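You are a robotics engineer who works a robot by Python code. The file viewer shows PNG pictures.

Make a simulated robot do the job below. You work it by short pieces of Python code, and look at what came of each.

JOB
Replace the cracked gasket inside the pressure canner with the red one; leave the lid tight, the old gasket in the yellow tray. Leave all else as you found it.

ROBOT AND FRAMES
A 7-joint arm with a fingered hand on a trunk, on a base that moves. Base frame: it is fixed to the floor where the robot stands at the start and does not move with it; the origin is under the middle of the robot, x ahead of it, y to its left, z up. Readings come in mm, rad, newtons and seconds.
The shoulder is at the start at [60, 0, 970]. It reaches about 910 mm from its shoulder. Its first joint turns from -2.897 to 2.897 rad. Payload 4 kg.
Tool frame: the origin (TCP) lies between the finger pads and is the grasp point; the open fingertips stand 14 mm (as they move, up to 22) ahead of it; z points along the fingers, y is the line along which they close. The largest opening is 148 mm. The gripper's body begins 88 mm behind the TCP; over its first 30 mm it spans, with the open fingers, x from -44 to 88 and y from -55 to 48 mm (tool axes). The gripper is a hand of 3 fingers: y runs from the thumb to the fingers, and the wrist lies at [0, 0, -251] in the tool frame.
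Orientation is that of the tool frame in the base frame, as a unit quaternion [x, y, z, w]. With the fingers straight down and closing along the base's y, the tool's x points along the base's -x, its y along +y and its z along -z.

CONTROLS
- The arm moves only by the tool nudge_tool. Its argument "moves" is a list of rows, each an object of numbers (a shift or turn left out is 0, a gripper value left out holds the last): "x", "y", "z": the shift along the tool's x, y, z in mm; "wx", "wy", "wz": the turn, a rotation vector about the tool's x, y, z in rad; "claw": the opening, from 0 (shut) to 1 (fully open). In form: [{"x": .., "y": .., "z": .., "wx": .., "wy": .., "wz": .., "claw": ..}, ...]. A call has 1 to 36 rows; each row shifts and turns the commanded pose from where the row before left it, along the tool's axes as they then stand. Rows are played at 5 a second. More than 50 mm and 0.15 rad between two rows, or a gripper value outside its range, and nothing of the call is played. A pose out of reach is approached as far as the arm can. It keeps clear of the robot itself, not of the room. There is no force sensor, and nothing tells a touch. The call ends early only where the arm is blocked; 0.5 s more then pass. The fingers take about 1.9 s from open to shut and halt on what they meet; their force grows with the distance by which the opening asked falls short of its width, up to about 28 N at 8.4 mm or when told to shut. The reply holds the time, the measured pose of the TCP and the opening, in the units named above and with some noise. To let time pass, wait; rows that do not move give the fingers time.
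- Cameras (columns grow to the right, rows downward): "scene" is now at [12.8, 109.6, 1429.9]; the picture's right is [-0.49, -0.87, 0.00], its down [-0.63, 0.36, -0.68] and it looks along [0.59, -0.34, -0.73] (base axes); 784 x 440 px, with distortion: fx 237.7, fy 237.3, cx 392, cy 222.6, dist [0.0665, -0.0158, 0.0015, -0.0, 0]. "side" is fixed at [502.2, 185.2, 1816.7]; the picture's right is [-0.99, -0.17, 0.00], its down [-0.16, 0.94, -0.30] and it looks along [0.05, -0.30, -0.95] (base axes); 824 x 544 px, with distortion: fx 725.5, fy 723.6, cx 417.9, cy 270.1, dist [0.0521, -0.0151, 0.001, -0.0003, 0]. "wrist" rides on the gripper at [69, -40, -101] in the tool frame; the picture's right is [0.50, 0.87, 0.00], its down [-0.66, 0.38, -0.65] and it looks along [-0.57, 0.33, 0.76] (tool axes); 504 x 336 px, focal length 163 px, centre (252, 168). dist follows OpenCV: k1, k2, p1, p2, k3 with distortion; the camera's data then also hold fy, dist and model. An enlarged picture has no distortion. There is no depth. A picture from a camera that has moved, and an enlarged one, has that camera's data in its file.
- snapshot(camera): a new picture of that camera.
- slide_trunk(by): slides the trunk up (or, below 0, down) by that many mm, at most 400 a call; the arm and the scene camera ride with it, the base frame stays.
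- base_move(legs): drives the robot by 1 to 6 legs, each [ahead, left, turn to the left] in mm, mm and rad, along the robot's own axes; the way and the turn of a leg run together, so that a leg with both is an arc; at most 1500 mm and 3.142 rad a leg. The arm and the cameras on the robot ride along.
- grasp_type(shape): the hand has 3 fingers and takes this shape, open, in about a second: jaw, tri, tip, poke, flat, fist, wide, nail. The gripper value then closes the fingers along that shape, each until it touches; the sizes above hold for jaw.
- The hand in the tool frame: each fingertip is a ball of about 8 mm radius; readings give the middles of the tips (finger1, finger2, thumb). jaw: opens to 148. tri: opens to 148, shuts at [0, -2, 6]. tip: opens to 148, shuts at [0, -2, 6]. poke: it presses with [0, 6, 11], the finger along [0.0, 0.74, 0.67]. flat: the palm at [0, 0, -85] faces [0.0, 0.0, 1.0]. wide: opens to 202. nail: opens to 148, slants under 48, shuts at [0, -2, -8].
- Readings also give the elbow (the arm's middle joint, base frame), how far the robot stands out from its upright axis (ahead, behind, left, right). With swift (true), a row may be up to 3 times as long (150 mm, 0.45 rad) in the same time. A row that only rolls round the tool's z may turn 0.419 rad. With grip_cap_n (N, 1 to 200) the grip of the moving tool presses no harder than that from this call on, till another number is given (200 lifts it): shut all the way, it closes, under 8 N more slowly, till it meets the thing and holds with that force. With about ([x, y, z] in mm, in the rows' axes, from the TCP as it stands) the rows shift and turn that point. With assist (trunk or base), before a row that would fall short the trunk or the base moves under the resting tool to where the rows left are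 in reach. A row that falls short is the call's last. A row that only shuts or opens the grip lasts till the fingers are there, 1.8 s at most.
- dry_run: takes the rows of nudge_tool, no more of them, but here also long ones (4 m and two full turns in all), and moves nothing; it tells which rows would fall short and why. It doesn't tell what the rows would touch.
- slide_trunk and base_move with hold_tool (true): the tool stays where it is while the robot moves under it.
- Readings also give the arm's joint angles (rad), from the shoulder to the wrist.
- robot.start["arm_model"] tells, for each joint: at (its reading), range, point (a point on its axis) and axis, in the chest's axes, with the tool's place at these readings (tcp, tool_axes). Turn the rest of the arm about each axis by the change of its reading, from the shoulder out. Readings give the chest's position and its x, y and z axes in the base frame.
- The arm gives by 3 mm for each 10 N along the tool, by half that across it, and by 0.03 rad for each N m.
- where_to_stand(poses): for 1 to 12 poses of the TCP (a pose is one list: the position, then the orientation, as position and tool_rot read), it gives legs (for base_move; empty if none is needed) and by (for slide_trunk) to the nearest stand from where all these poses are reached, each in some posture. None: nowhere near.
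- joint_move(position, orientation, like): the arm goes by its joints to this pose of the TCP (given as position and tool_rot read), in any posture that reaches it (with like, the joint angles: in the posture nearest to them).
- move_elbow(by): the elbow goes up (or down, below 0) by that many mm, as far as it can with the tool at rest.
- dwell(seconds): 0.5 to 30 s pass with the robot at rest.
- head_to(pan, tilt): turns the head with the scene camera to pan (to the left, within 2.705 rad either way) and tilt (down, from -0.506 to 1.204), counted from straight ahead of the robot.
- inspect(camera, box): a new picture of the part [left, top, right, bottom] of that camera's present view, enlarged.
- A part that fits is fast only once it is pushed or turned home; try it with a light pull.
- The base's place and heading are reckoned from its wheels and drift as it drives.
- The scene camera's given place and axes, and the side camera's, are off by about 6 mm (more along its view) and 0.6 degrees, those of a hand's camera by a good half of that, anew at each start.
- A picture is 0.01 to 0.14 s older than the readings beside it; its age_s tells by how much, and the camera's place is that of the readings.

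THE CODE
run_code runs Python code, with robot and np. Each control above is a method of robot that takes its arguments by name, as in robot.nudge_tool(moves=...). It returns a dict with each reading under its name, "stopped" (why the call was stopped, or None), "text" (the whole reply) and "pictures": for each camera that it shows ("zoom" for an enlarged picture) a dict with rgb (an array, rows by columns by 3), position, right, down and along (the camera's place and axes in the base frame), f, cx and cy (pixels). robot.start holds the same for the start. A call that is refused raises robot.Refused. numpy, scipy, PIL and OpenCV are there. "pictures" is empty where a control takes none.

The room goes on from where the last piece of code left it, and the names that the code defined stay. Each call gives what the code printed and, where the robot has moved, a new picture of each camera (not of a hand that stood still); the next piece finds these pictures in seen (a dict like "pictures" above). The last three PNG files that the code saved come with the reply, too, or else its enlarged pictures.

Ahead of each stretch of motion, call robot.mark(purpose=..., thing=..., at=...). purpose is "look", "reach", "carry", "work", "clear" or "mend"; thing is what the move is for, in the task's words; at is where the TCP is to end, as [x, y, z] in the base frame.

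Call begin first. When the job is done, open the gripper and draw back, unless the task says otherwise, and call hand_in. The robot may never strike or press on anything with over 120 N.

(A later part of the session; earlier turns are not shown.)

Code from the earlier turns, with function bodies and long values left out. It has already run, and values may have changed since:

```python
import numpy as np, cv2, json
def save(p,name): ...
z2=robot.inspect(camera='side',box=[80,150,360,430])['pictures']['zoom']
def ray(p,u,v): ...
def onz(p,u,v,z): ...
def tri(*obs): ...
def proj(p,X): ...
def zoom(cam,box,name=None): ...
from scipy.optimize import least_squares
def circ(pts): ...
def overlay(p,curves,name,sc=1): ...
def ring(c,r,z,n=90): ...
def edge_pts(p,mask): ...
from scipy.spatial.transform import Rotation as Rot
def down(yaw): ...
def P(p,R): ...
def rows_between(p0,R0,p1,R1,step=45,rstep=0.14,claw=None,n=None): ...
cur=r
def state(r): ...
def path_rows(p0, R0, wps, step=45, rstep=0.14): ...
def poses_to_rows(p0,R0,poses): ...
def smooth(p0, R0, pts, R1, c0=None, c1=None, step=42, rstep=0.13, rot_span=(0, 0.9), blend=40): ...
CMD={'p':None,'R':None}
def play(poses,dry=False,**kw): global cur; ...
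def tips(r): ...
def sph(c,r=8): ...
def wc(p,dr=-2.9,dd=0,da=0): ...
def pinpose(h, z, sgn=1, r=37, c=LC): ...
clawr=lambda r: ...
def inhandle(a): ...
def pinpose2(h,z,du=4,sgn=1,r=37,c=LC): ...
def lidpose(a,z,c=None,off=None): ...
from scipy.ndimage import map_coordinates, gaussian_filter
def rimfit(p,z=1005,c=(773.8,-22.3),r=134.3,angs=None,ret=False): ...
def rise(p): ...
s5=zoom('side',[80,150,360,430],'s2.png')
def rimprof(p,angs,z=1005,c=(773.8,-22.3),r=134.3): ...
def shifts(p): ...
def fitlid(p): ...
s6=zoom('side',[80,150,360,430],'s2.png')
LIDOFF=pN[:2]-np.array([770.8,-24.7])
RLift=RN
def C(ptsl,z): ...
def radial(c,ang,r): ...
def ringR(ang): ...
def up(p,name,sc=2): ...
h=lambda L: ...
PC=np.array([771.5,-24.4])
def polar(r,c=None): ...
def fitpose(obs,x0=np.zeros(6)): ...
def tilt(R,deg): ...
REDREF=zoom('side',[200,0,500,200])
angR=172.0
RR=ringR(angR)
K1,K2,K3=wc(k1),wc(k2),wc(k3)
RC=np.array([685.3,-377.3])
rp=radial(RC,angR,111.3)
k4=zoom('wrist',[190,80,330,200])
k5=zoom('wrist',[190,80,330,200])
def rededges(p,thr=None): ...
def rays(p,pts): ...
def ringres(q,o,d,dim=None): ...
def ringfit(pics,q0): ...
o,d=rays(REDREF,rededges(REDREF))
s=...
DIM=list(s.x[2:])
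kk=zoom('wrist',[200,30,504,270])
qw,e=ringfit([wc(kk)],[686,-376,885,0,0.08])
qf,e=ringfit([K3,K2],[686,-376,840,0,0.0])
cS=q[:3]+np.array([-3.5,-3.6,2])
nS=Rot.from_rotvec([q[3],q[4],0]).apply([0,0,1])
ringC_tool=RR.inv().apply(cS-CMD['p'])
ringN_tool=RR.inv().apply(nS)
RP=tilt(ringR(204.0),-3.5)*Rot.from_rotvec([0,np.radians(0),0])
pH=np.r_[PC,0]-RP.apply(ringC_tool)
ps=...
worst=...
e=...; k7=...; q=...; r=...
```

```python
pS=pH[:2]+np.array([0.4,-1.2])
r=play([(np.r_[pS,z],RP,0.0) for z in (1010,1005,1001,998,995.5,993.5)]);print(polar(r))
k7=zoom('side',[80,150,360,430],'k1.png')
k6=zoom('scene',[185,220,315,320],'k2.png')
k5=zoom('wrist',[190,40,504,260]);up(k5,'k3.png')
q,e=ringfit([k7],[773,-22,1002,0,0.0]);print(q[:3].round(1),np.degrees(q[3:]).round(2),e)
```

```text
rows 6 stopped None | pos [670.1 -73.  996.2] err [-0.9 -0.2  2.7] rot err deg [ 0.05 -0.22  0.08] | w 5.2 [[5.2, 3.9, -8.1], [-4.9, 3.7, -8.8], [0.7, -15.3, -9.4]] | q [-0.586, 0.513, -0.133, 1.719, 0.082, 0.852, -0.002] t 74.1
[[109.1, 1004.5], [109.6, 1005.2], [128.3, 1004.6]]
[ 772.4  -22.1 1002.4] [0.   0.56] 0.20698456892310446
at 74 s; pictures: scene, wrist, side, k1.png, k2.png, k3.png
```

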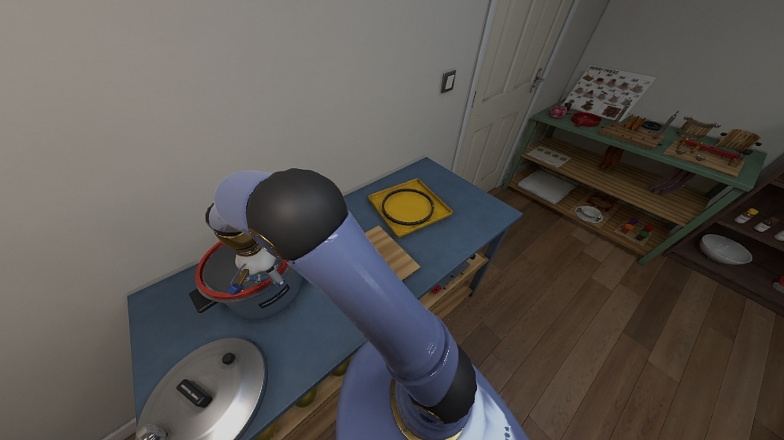

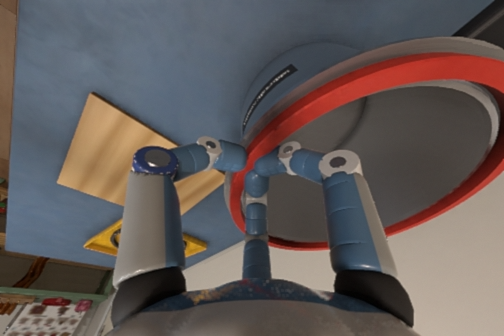

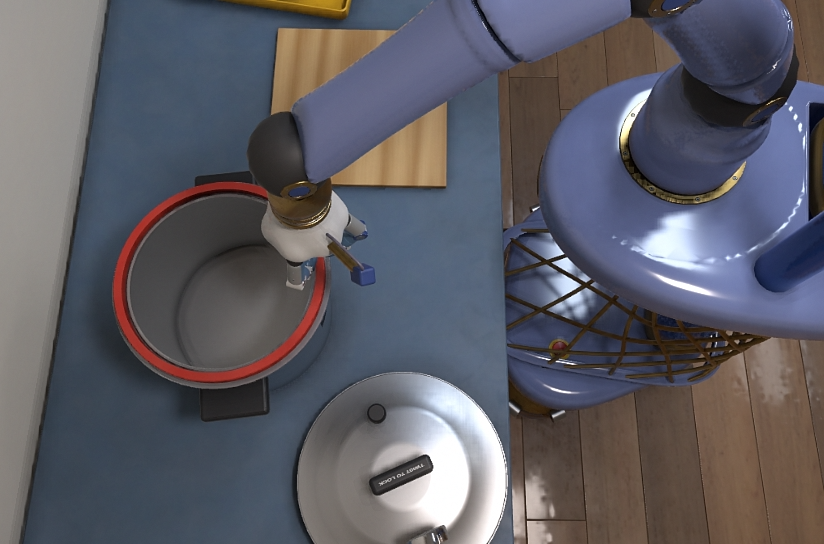

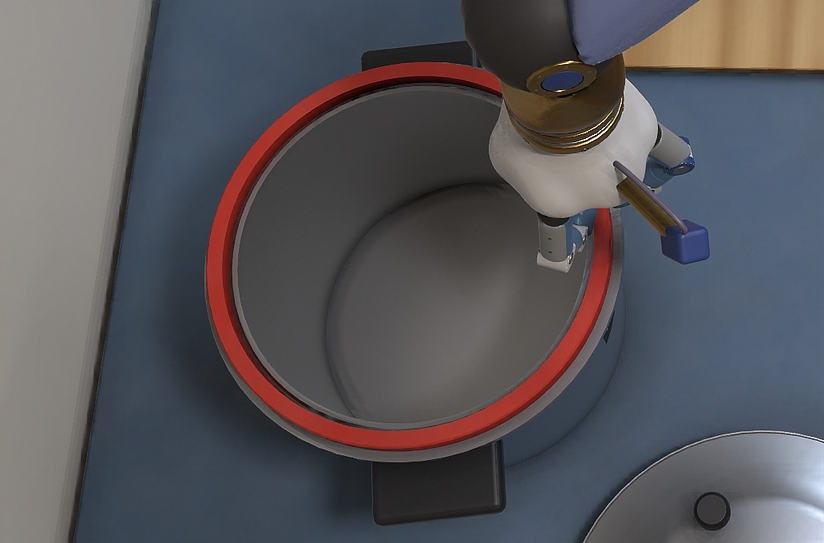

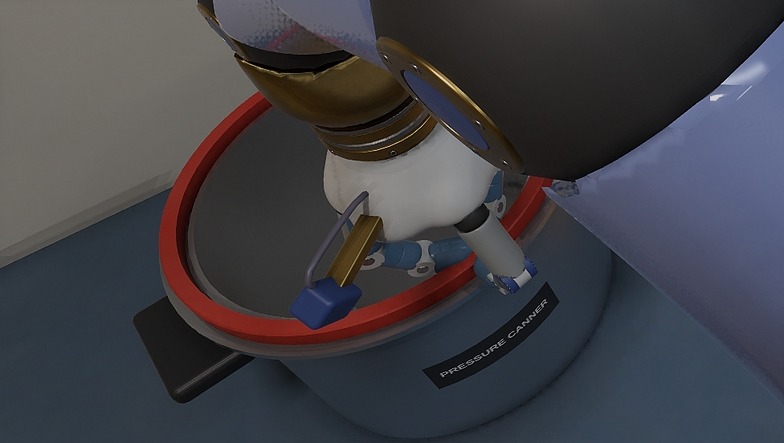

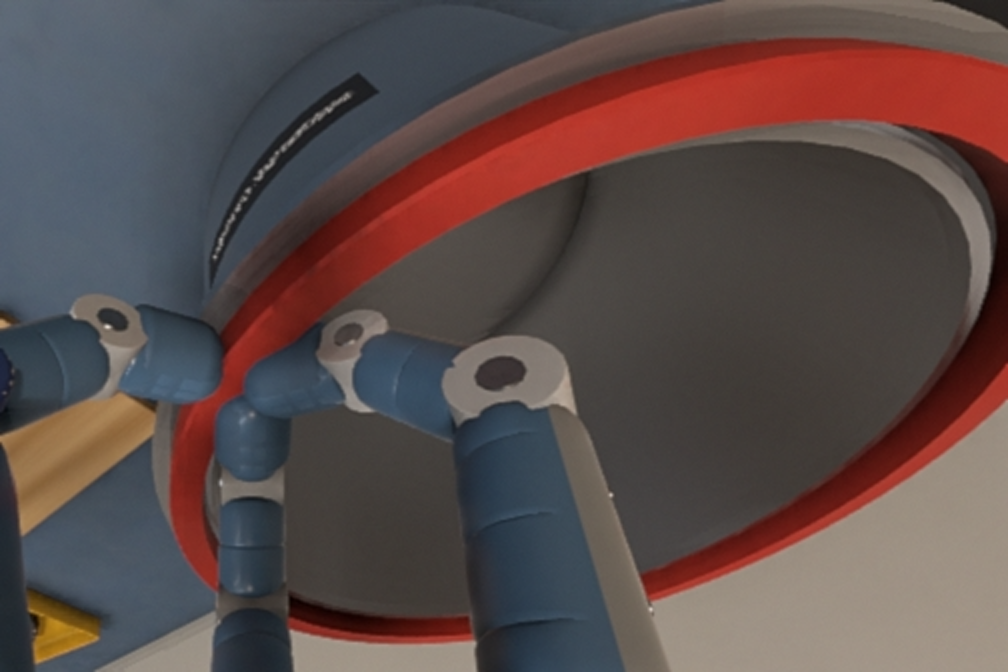

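```python
robot.mark(purpose='clear',thing='red gasket',at=[645,-50,1045])
r=play([(np.r_[pS,994],RP,24/147.8),(np.r_[pS,994.5],RP,24/147.8)],grip_cap_n=200)
ps=smooth(CMD['p'],CMD['R'],[[pS[0],pS[1],1035],[630,-20,1048]],down(np.radians(-35)),c1=None,rot_span=(0.35,1.0),step=25,blend=20)
ps=[(p,R,24/147.8 if p[2]<1015 else 0.6) for p,R,c in ps]
r=play(ps)
k7=zoom('side',[80,150,360,430],'k1.png')
k6=zoom('scene',[185,220,315,320],'k2.png')
k5=zoom('side',[105,250,165,330],'k3.png')
q,e=ringfit([k7],[773,-22,1002,0,0.0]);print(q[:3].round(1),np.degrees(q[3:]).round(2),e)
```

```text
rows 2 stopped None | pos [670.  -72.8 995.8] err [-1.   0.   1.3] rot err deg [ 0.05 -0.22  0.08] | w 25.0 [[17.6, 10.8, -9.3], [-17.6, 9.5, -9.0], [0.0, -19.7, -8.3]] | q [-0.586, 0.513, -0.133, 1.721, 0.082, 0.848, 0.0] t 75.6
rows 8 stopped None | pos [ 627.9  -20.4 1049.4] err [-2.1 -0.4  1.4] rot err deg [-0.43 -0.22  0.2 ] | w 88.5 [[44.6, 26.3, 5.9], [-45.1, 25.9, 5.9], [0.1, -51.6, 5.9]] | q [-0.621, 0.461, 0.003, 1.616, -0.009, 1.068, -0.337] t 77.7
[ 773.1  -22.1 1000.7] [ 0.1  -0.11] 0.19114060098185348
at 78 s; pictures: scene, wrist, side, k1.png, k2.png, k3.png
```

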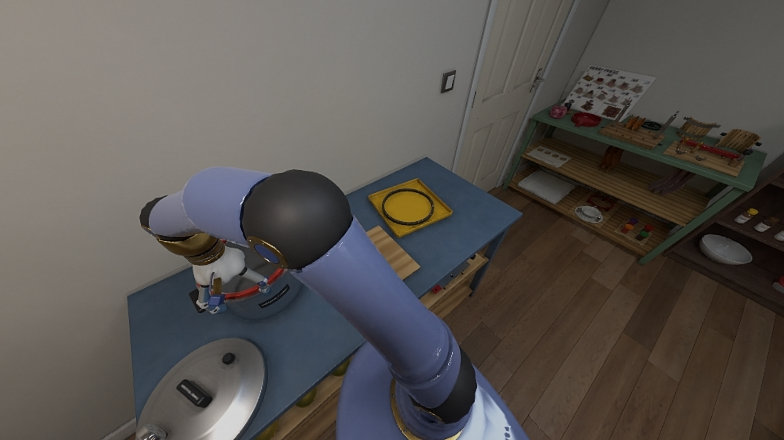

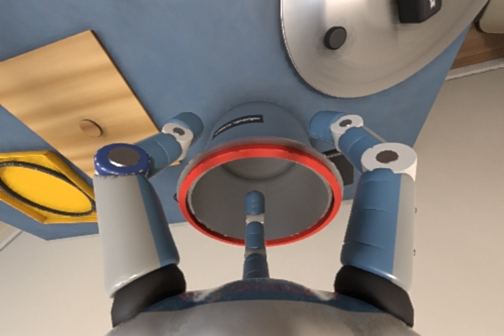

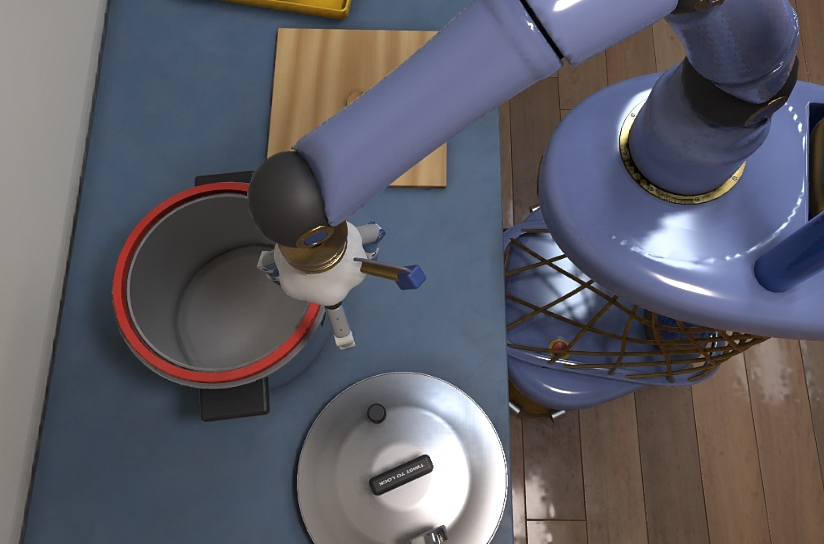

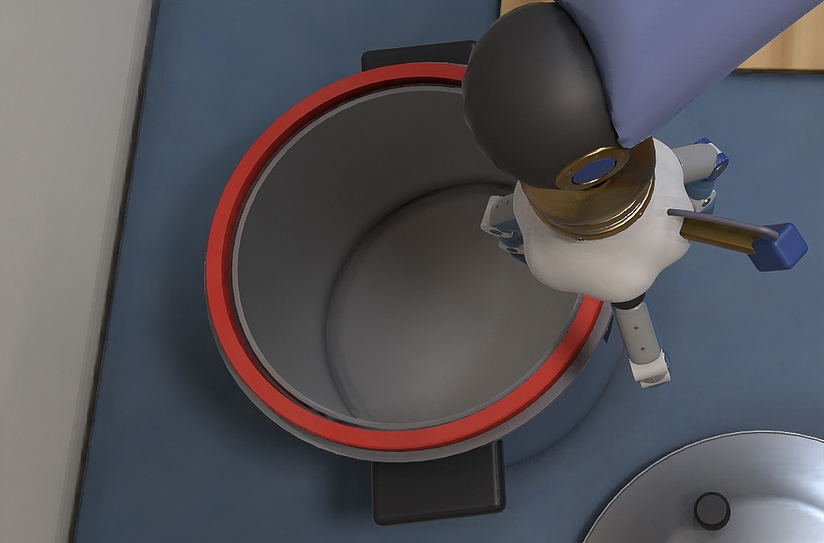

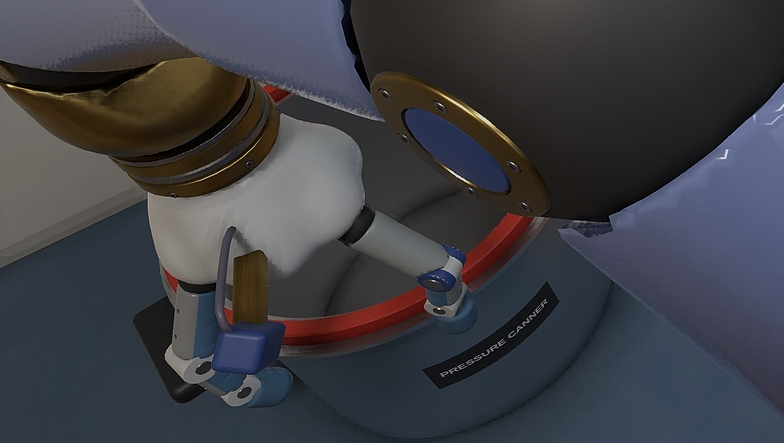

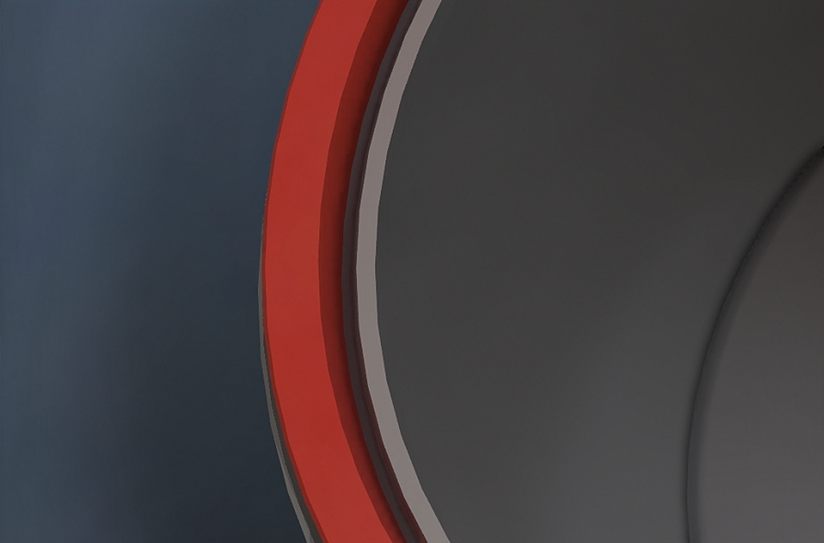

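```python
k1=zoom('wrist',[170,130,350,250]);up(k1,'k1.png')
k2=zoom('side',[340,430,470,520],'k2.png')
k3=zoom('side',[280,360,520,544],'k3.png')
```

```text
at 78 s; pictures: k1.png, k2.png, k3.png
```

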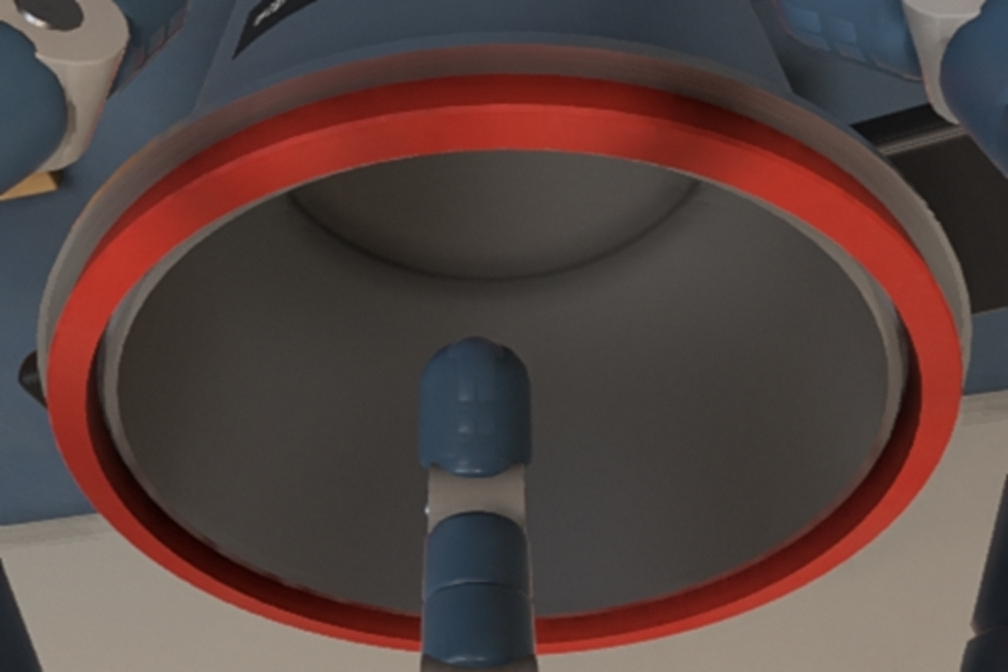

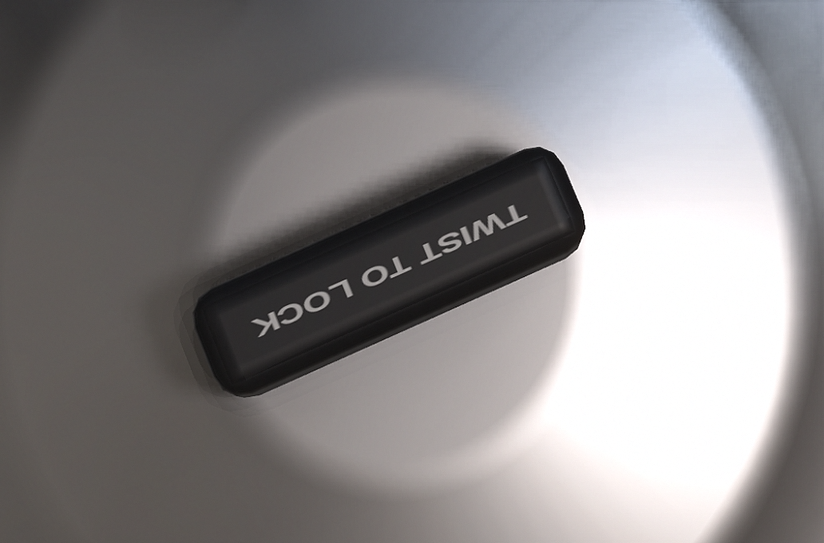

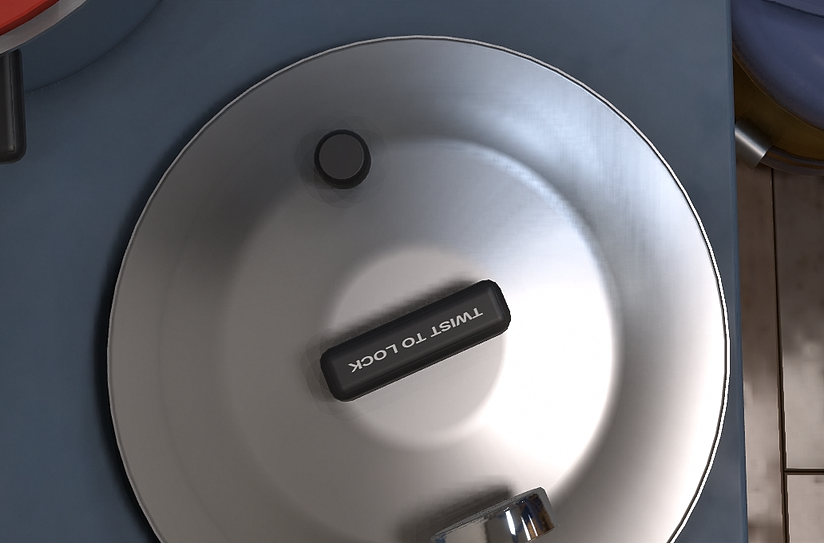

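```python
A=onz(k2,522,212,905);B=onz(k2,257,328,905);print((A+B)/2,np.linalg.norm(A-B),np.degrees(np.arctan2(*(A-B)[1::-1]))%360-106.0)
print(circ([onz(k3,u,v,840) for u,v in [(108,370),(140,220),(220,112),(330,50),(420,36),(540,60),(650,145),(715,265),(729,370),(710,480),(140,520)]]))
PKm=np.array([528.3,157.9])
gL=PKm+LIDOFF
robot.mark(purpose='reach',thing='pressure canner lid',at=[round(gL[0]),round(gL[1]),887])
r=robot.grasp_type(shape='jaw');print(r['stopped'],r['shape'],r['width'])
ps=smooth(CMD['p'],CMD['R'],[[560,110,1030],[gL[0],gL[1],975],[gL[0],gL[1],925]],RLift,c1=0.42,rot_span=(0,0.72),step=36,rstep=0.145,blend=35)
print(len(ps),play(ps,dry=True))
r=play(ps)
k1=zoom('wrist',[150,60,360,200]);up(k1,'k1.png')
```

```text
[526.83882429 159.01323401 905.        ] 57.02701606993574 106.5162454131698
(array([527.1, 160.5, 135.9]), 0.77)
None jaw 142.1
13 every row is in reach
fingertips at the last pose, as now bent (base frame): [[440.0, 164.0, 920.0], [560.0, 238.0, 920.0], [564.0, 96.0, 920.0]]
rows 13 stopped None | pos [520.2 164.4 926.1] err [-2.4 -2.9  1.1] rot err deg [-0.14  0.08 -0.07] | w 60.6 [[32.9, 20.3, 6.6], [-32.6, 18.5, 6.0], [0.3, -39.5, 6.5]] | q [-0.867, 0.824, 0.246, 1.419, -0.223, 0.93, -0.951] t 81.7
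at 82 s; pictures: scene, wrist, side, k1.png
```

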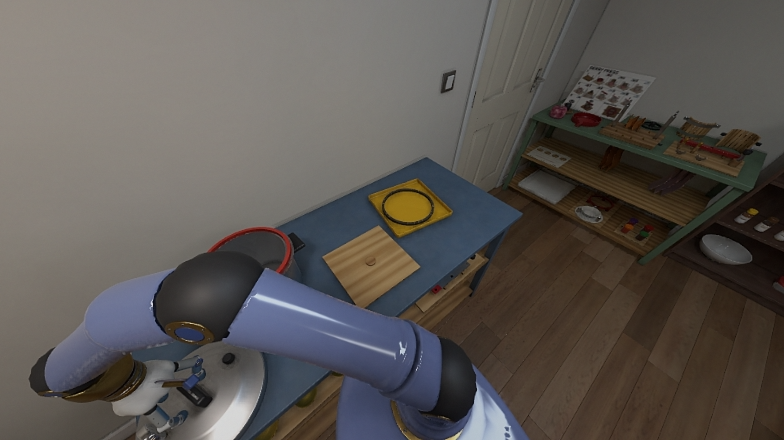

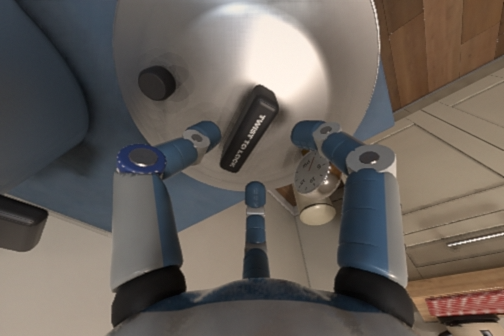

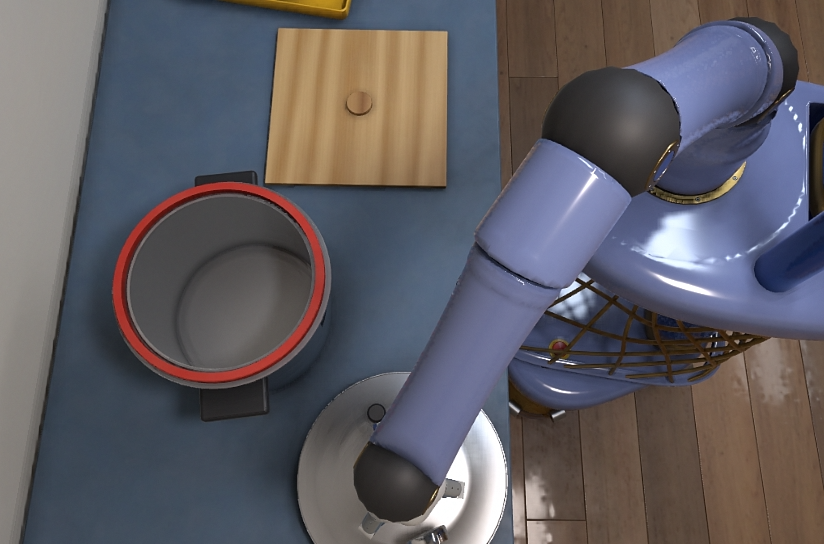

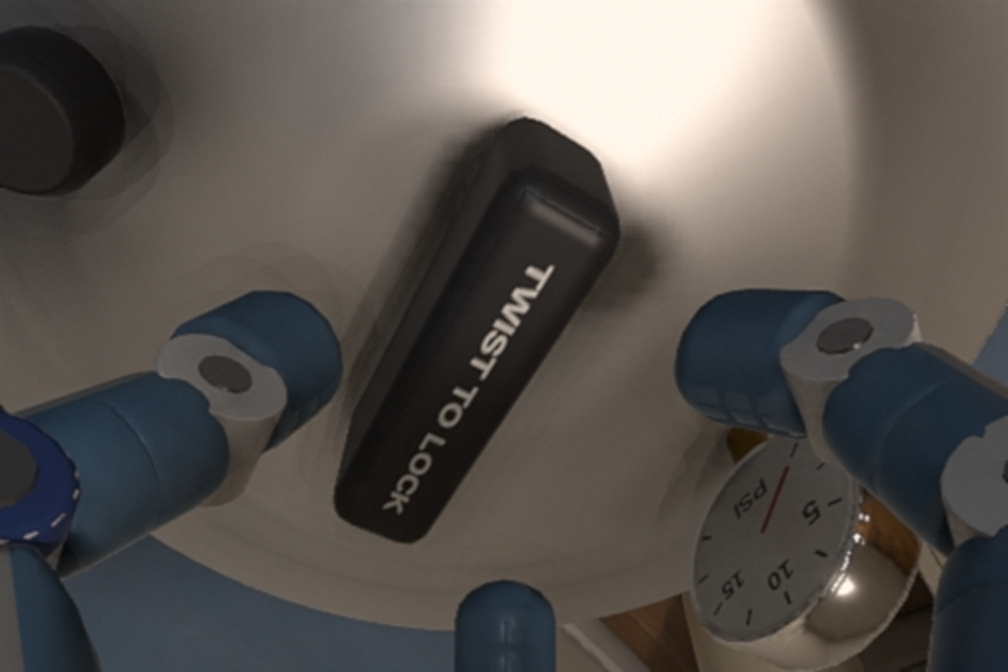

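```python
W=wc(k1)
for z in (905,907):
    A=onz(W,271,135,z);B=onz(W,195,254,z);print(z,((A+B)/2).round(1),np.linalg.norm(A-B),np.degrees(np.arctan2(*(A-B)[1::-1]))%360-105)
CMD['p']=CMD['p']+np.array([-2.2,-2.3,0])
gL=np.array([527.8,158.0])+LIDOFF
r=play([(np.r_[gL,z],RLift,0.42) for z in (915,902,893,887)]+[(np.r_[gL,887],RLift,0.0)])
w10=zoom('wrist',[130,40,380,210],'w2.png')
robot.mark(purpose='carry',thing='pressure canner lid',at=[765,-15,1055])
r=play([(np.r_[gL,z],RLift,None) for z in (890,895,902)])
w11=zoom('wrist',[130,40,380,210],'w3.png')
```

```text
905 [528.3 161.1 905. ] 57.69822307219532 106.67574787215258
907 [527.6 160.  907. ] 56.755401440877485 106.67574787215256
rows 5 stopped None | pos [522.3 169.2 887. ] err [0.2 1.8 0. ] rot err deg [-0.06  0.22 -0.07] | w 23.2 [[4.8, 4.6, 4.1], [-4.1, 5.0, 4.5], [-0.4, -27.1, 4.2]] | q [-0.873, 0.897, 0.236, 1.41, -0.241, 0.864, -0.942] t 85.9
rows 3 stopped None | pos [523.  168.7 903.1] err [0.9 1.3 1.1] rot err deg [-0.06  0.22 -0.07] | w 23.2 [[4.9, 3.8, 3.6], [-4.3, 3.3, 5.9], [-0.4, -27.1, 4.2]] | q [-0.867, 0.867, 0.243, 1.412, -0.236, 0.894, -0.948] t 87.0
at 87 s; pictures: scene, wrist, side, w2.png, w3.png
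```

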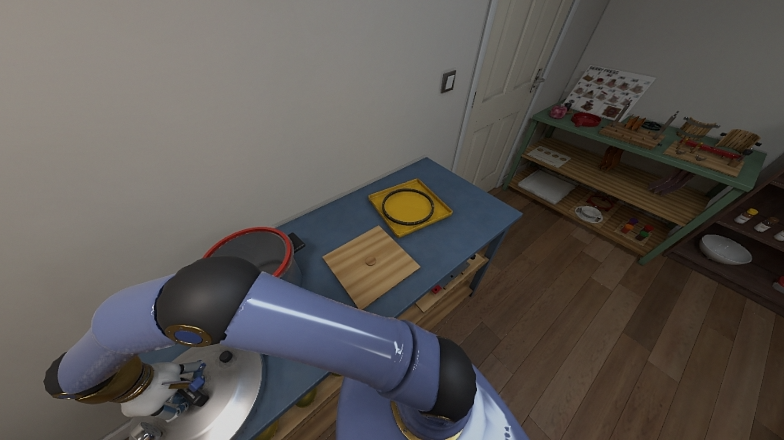

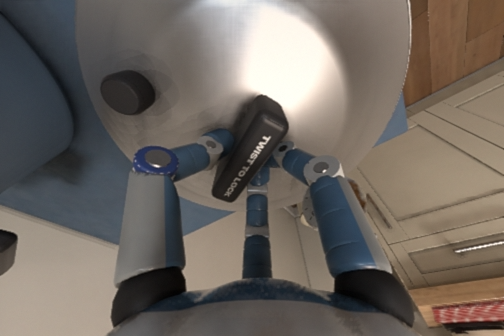

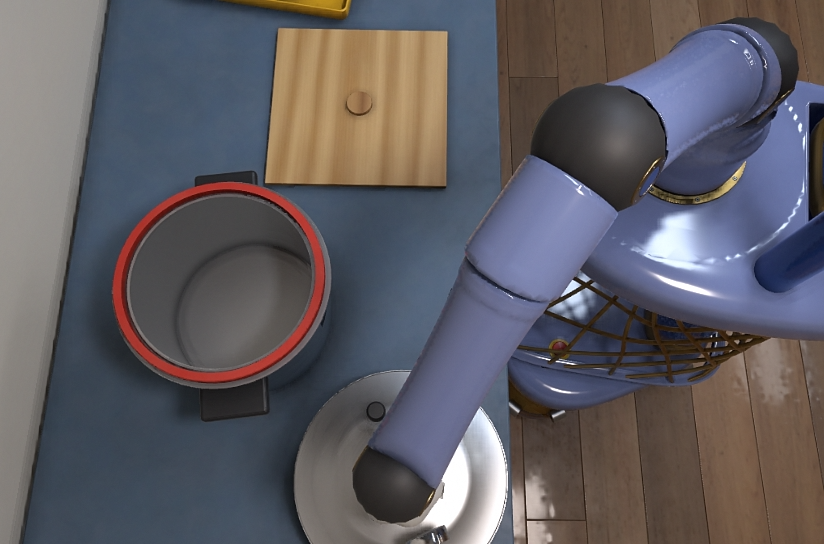

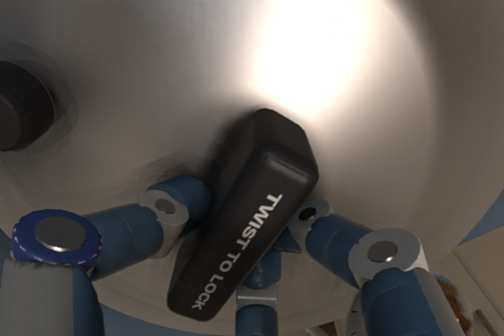

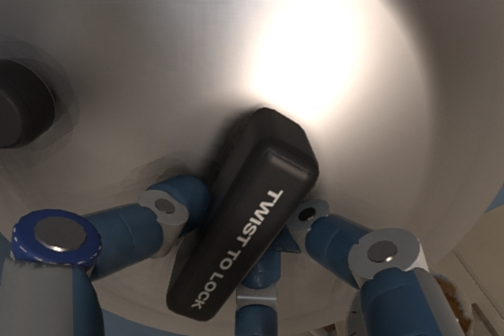

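```python
aS=np.radians(100)
pHv,RHv=lidpose(aS,1085,c=[770.6,-25.0],off=11.8)
ps=smooth(CMD['p'],CMD['R'],[[gL[0],gL[1],1102],[pHv[0]-20,pHv[1]+15,1104],pHv],RHv,step=32,rot_span=(0.3,0.9))
r=play(ps)
s7=zoom('side',[70,140,360,430],'s2.png')
e8=zoom('scene',[175,220,315,320],'e1.png')
w12=zoom('wrist',[130,40,380,210],'w3.png')
```

```text
rows 17 stopped None | pos [ 765.1  -11.8 1086.5] err [-0.3  2.6  1.5] rot err deg [ 0.    0.   -0.12] | w 23.2 [[4.9, 3.8, 3.6], [-4.3, 3.3, 5.9], [-0.4, -27.1, 4.2]] | q [-0.403, 0.86, 0.234, 0.822, -0.178, 1.475, -1.452] t 91.5
at 91 s; pictures: scene, wrist, side, s2.png, e1.png, w3.png
```

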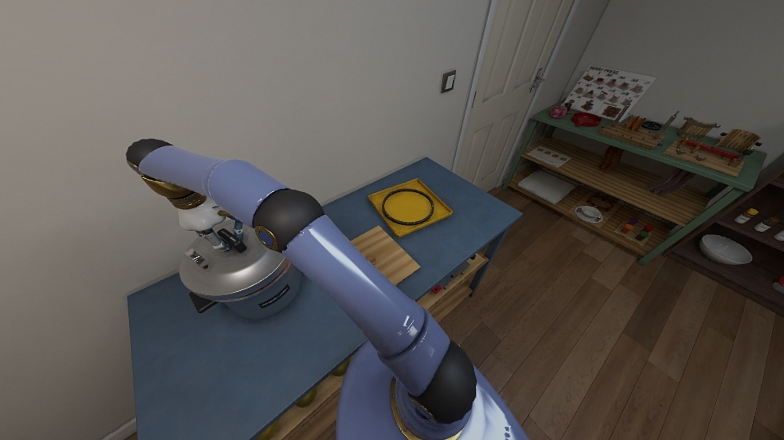

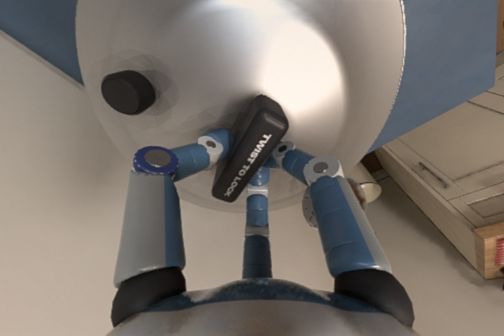

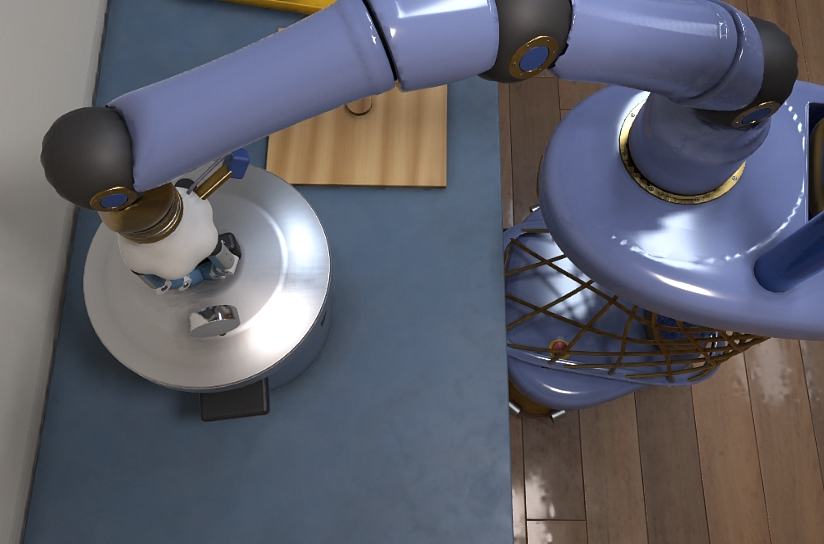

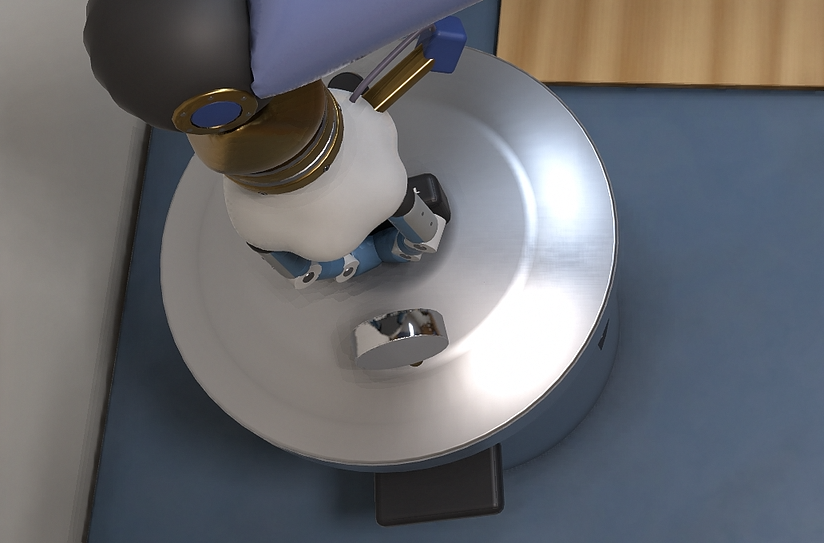

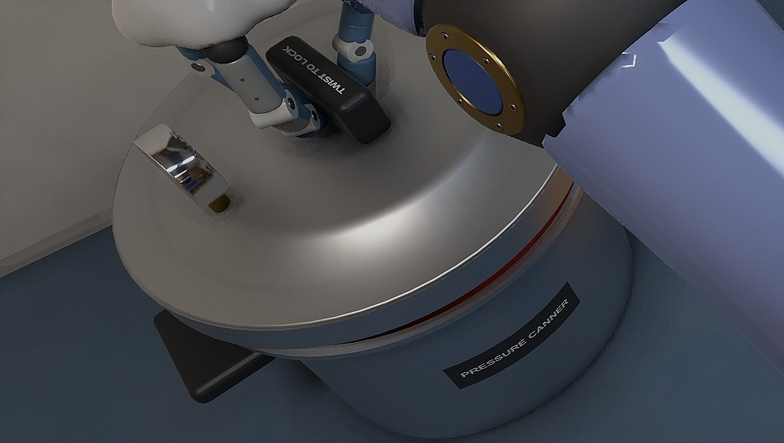

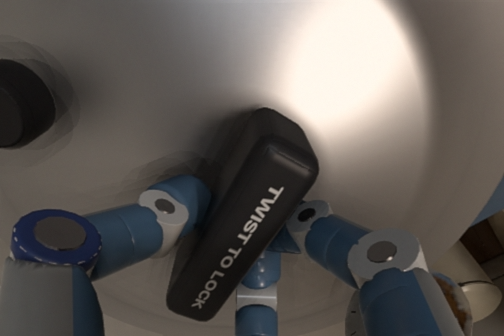

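```python
L0=np.array([773.8,-22.3,1005.0])
def rimpts(q,a,rr):
    R=Rot.from_rotvec([q[3],q[4],0]);return R.apply(np.stack([rr*np.cos(a),rr*np.sin(a),0*rr*a],-1).reshape(-1,3))+L0+q[:3]
def rimprof2(p,q,angs):
    g=gaussian_filter(np.asarray(p['rgb']).astype(float).mean(2),0.6);rr=np.arange(128.3,140.3,0.05);out=[]
    for a in np.radians(angs):
        acc=0
        for da in np.radians(np.linspace(-3,3,13)):
            uv=proj(p,rimpts(q,a+da,rr));acc=acc+map_coordinates(g,[uv[:,1],uv[:,0]],order=1)
        out.append(np.gradient(gaussian_filter(acc/13,3)))
    return np.array(out)
A3=np.array([5,15,25,35,45,55,65,100,110,120,130,140,150,160,170,180,190,200,210,220,230,240])
ref3=rimprof2(z2,np.zeros(5),A3)
def lidfit(p,q0,free=(0,1,2,3,4),zprior=None):
    q=np.array(q0,float);o=np.array(p['position']);free=list(free)
    for it in range(4):
        pr=rimprof2(p,q,A3);d=np.array([(np.argmax(np.correlate(a,b_,'full'))-len(a)+1)*0.05 for a,b_ in zip(pr,ref3)])
        X=rimpts(q,np.radians(A3),134.3+d);D=X-o
        def f(x):
            qq=q.copy();qq[free]=x;R=Rot.from_rotvec([qq[3],qq[4],0]);o2=R.inv().apply(o-L0-qq[:3]);d2=R.inv().apply(D)
            res=np.hypot(*(o2[:2]+d2[:,:2]*(-o2[2]/d2[:,2])[:,None]).T)-134.3
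            return res if zprior is None else np.r_[res,0.1*(qq[2]-zprior)]
        s=least_squares(f,q[free],loss='cauchy',f_scale=0.15,x_scale=np.array([1,1,1,.01,.01])[free]);q[free]=s.x
    return q,float(np.median(np.abs(s.fun)))
def show(q,e): print('dxyz',q[:3].round(2),'tilt',np.degrees(q[3:]).round(2),'res',round(e,3))
show(*lidfit(s5,[0,0,3,0,0]));show(*lidfit(s6,[0,0,23,0,0]))
q,e=lidfit(s7,[0,1,35,0,0]);show(q,e)
overlay(s7,[(rimpts(q,np.radians(np.arange(0,360,4)),134.3+np.zeros(90)),(255,0,0))],'s2.png')
```

```text
dxyz [ 0.1  -0.42  3.05] tilt [-0.02  0.05] res 0.008
dxyz [ 0.2  -0.41 23.65] tilt [ 0.85 -0.29] res 0.01
dxyz [ 1.27  1.17 35.13] tilt [ 1.39 -2.71] res 0.003
at 91 s; pictures: s2.png
```

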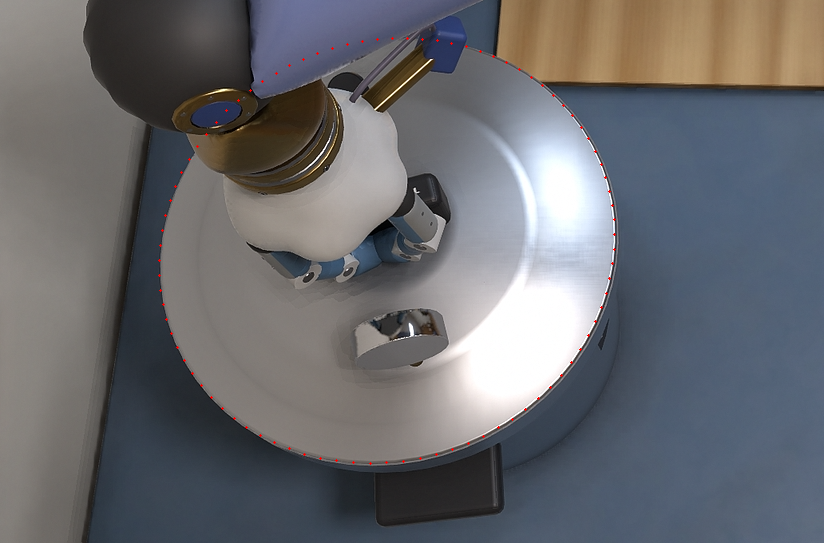

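```python
pivot=np.array([771.0,-24.4,1007])+q[:3]
piv_cmd=pivot-(np.array(cur['position'])-CMD['p'])
dR=Rot.from_rotvec([-q[3],-q[4],0])
R2=dR*CMD['R'];p2=piv_cmd+dR.apply(CMD['p']-piv_cmd)+np.array([-q[0],-q[1],0])
print(p2,CMD['p'])
p0,R0=CMD['p'],CMD['R'];rv=(R0.inv()*R2).as_rotvec()
ps=[(p0+(p2-p0)*f+[0,0,dz],R0*Rot.from_rotvec(rv*f),None) for f,dz in ((0.5,-2),(1,-6),(1,-12),(1,-17))]
r=play(ps)
s8=zoom('side',[70,140,360,430],'s2.png')
q,e=lidfit(s8,[0,0,18,0,0]);show(q,e)
```

```text
[ 766.25504365  -14.48954055 1084.99814386] [ 765.42722047  -14.39423025 1085.        ]
rows 4 stopped None | pos [ 767.5  -12.  1069.3] err [1.2 2.5 1.3] rot err deg [ 0.08 -0.07  0.01] | w 23.2 [[4.9, 3.8, 3.6], [-4.3, 3.3, 5.9], [-0.4, -27.1, 4.2]] | q [-0.415, 0.941, 0.23, 0.723, -0.182, 1.545, -1.461] t 92.7
dxyz [ 1.01  0.79 18.19] tilt [ 0.38 -0.35] res 0.003
at 93 s; pictures: scene, wrist, side, s2.png
```

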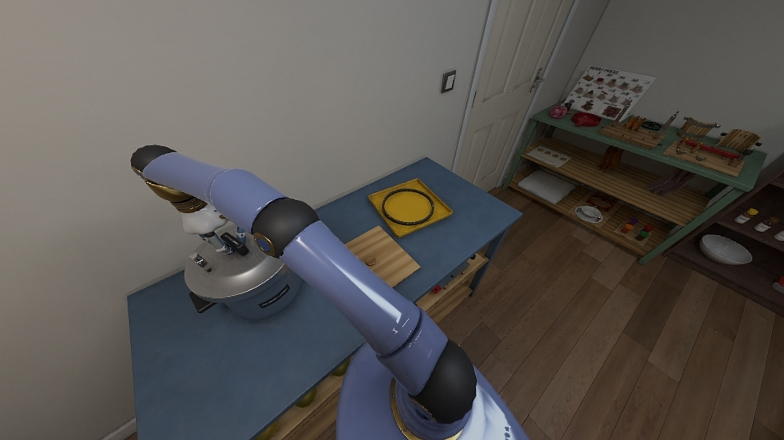

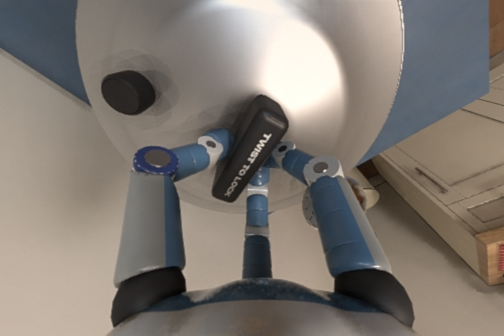

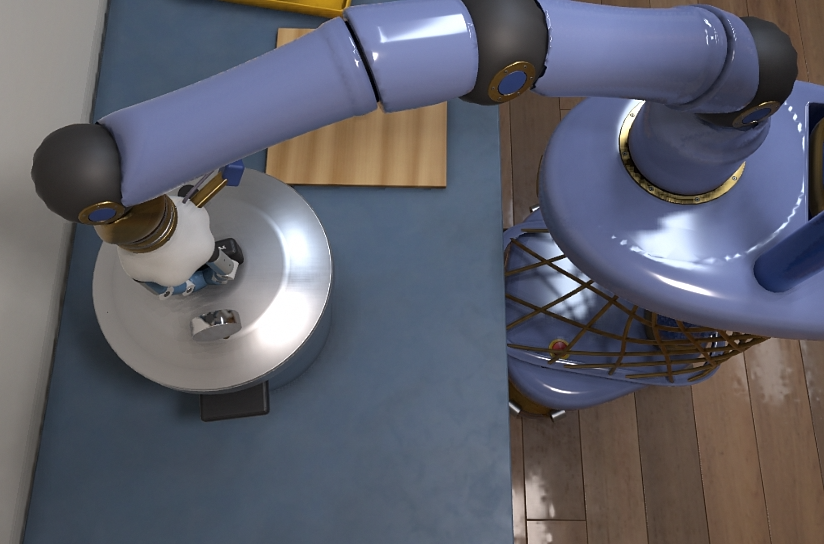

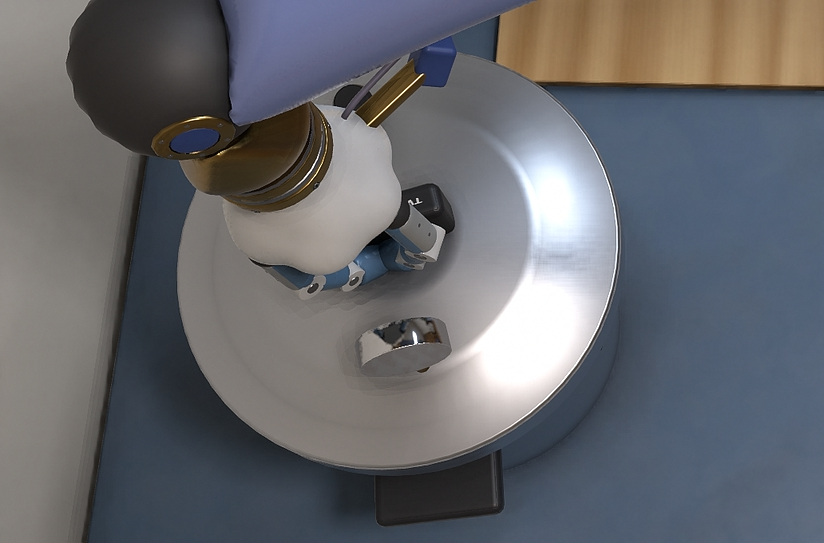

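```python
p0,R0=CMD['p'].copy(),CMD['R']
ps=[(p0+[-1.0*f,-0.8*f,dz],R0,None) for f,dz in ((0.7,-3),(1,-8),(1,-12),(1,-15),(1,-16.5))]
r=play(ps)
s9=zoom('side',[80,150,360,430],'s2.png')
q,e=lidfit(s9,[0,0,3,0,0]);show(q,e)
```

```text
rows 5 stopped None | pos [ 766.8  -11.9 1054.2] err [1.5 3.4 2.7] rot err deg [ 0.08 -0.07  0.13] | w 23.2 [[4.9, 3.8, 3.6], [-5.7, 4.0, 5.1], [-0.4, -27.1, 4.2]] | q [-0.408, 0.93, 0.23, 0.791, -0.182, 1.485, -1.456] t 93.9
dxyz [-0.03 -0.07  3.06] tilt [-0.02  0.01] res 0.004
at 94 s; pictures: scene, wrist, side, s2.png
```

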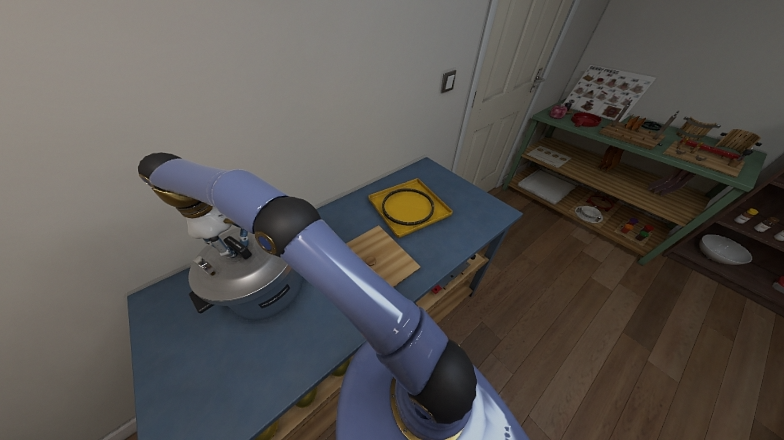

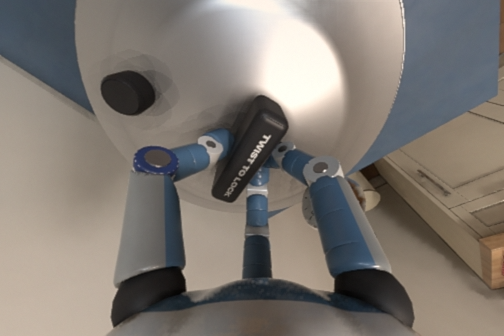

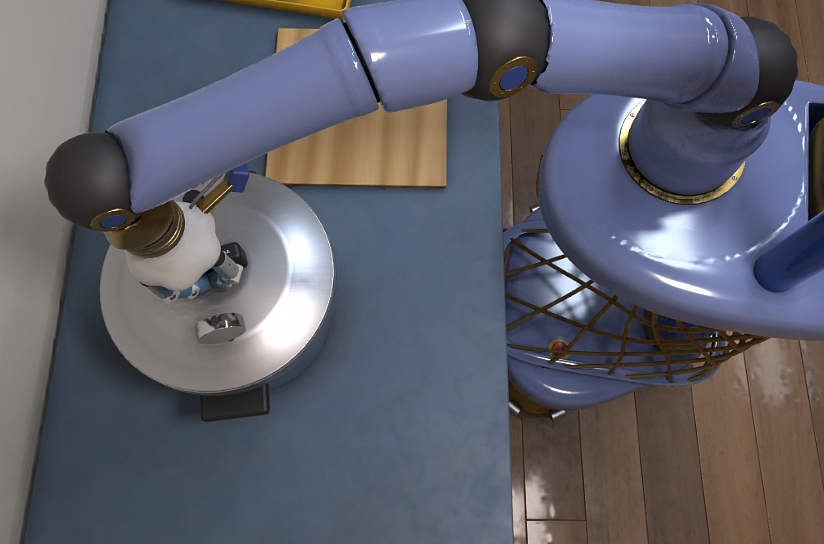

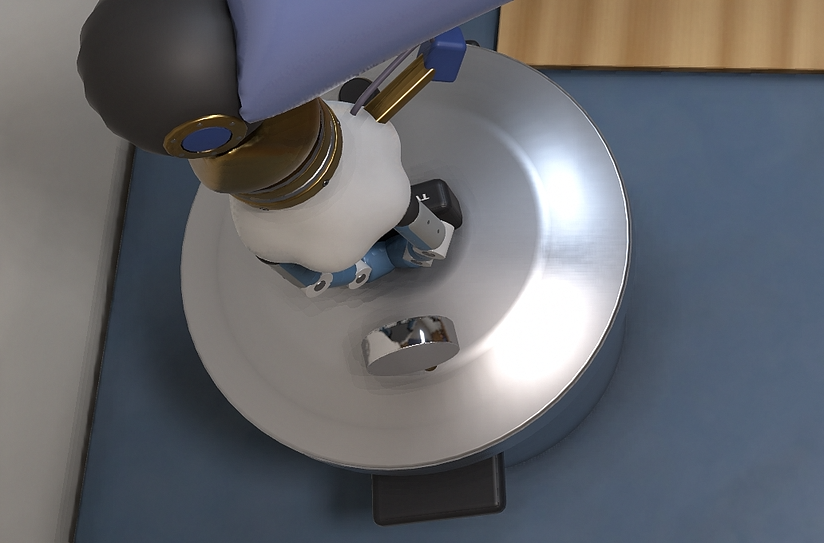

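```python
AX=np.array([770.0,-25.9,0])
p0,R0=CMD['p'].copy(),CMD['R']
def turned(a):
    Z=Rot.from_euler('z',-np.radians(a));return AX+Z.apply(p0-AX)+[0,0,-a/30.0],Z*R0
robot.mark(purpose='work',thing='pressure canner lid',at=turned(40)[0].round().tolist())
r=play([(*turned(a),None) for a in (3,8,14,20,27,34,40)])
s10=zoom('side',[80,150,360,430],'s2.png')
q,e=lidfit(s10,[0,0,2,0,0]);show(q,e)
w13=zoom('wrist',[130,40,380,210],'w3.png')
```

```text
rows 7 stopped None | pos [ 774.1  -14.  1053.2] err [0.9 0.7 3. ] rot err deg [0.05 0.06 0.2 ] | w 23.2 [[4.9, 3.8, 3.6], [-5.7, 4.0, 5.1], [-0.4, -27.1, 4.2]] | q [-0.428, 0.951, 0.131, 0.742, -0.072, 1.492, -0.819] t 95.6
dxyz [-0.04 -0.05  1.73] tilt [0.01 0.01] res 0.0
at 96 s; pictures: scene, wrist, side, s2.png, w3.png
```

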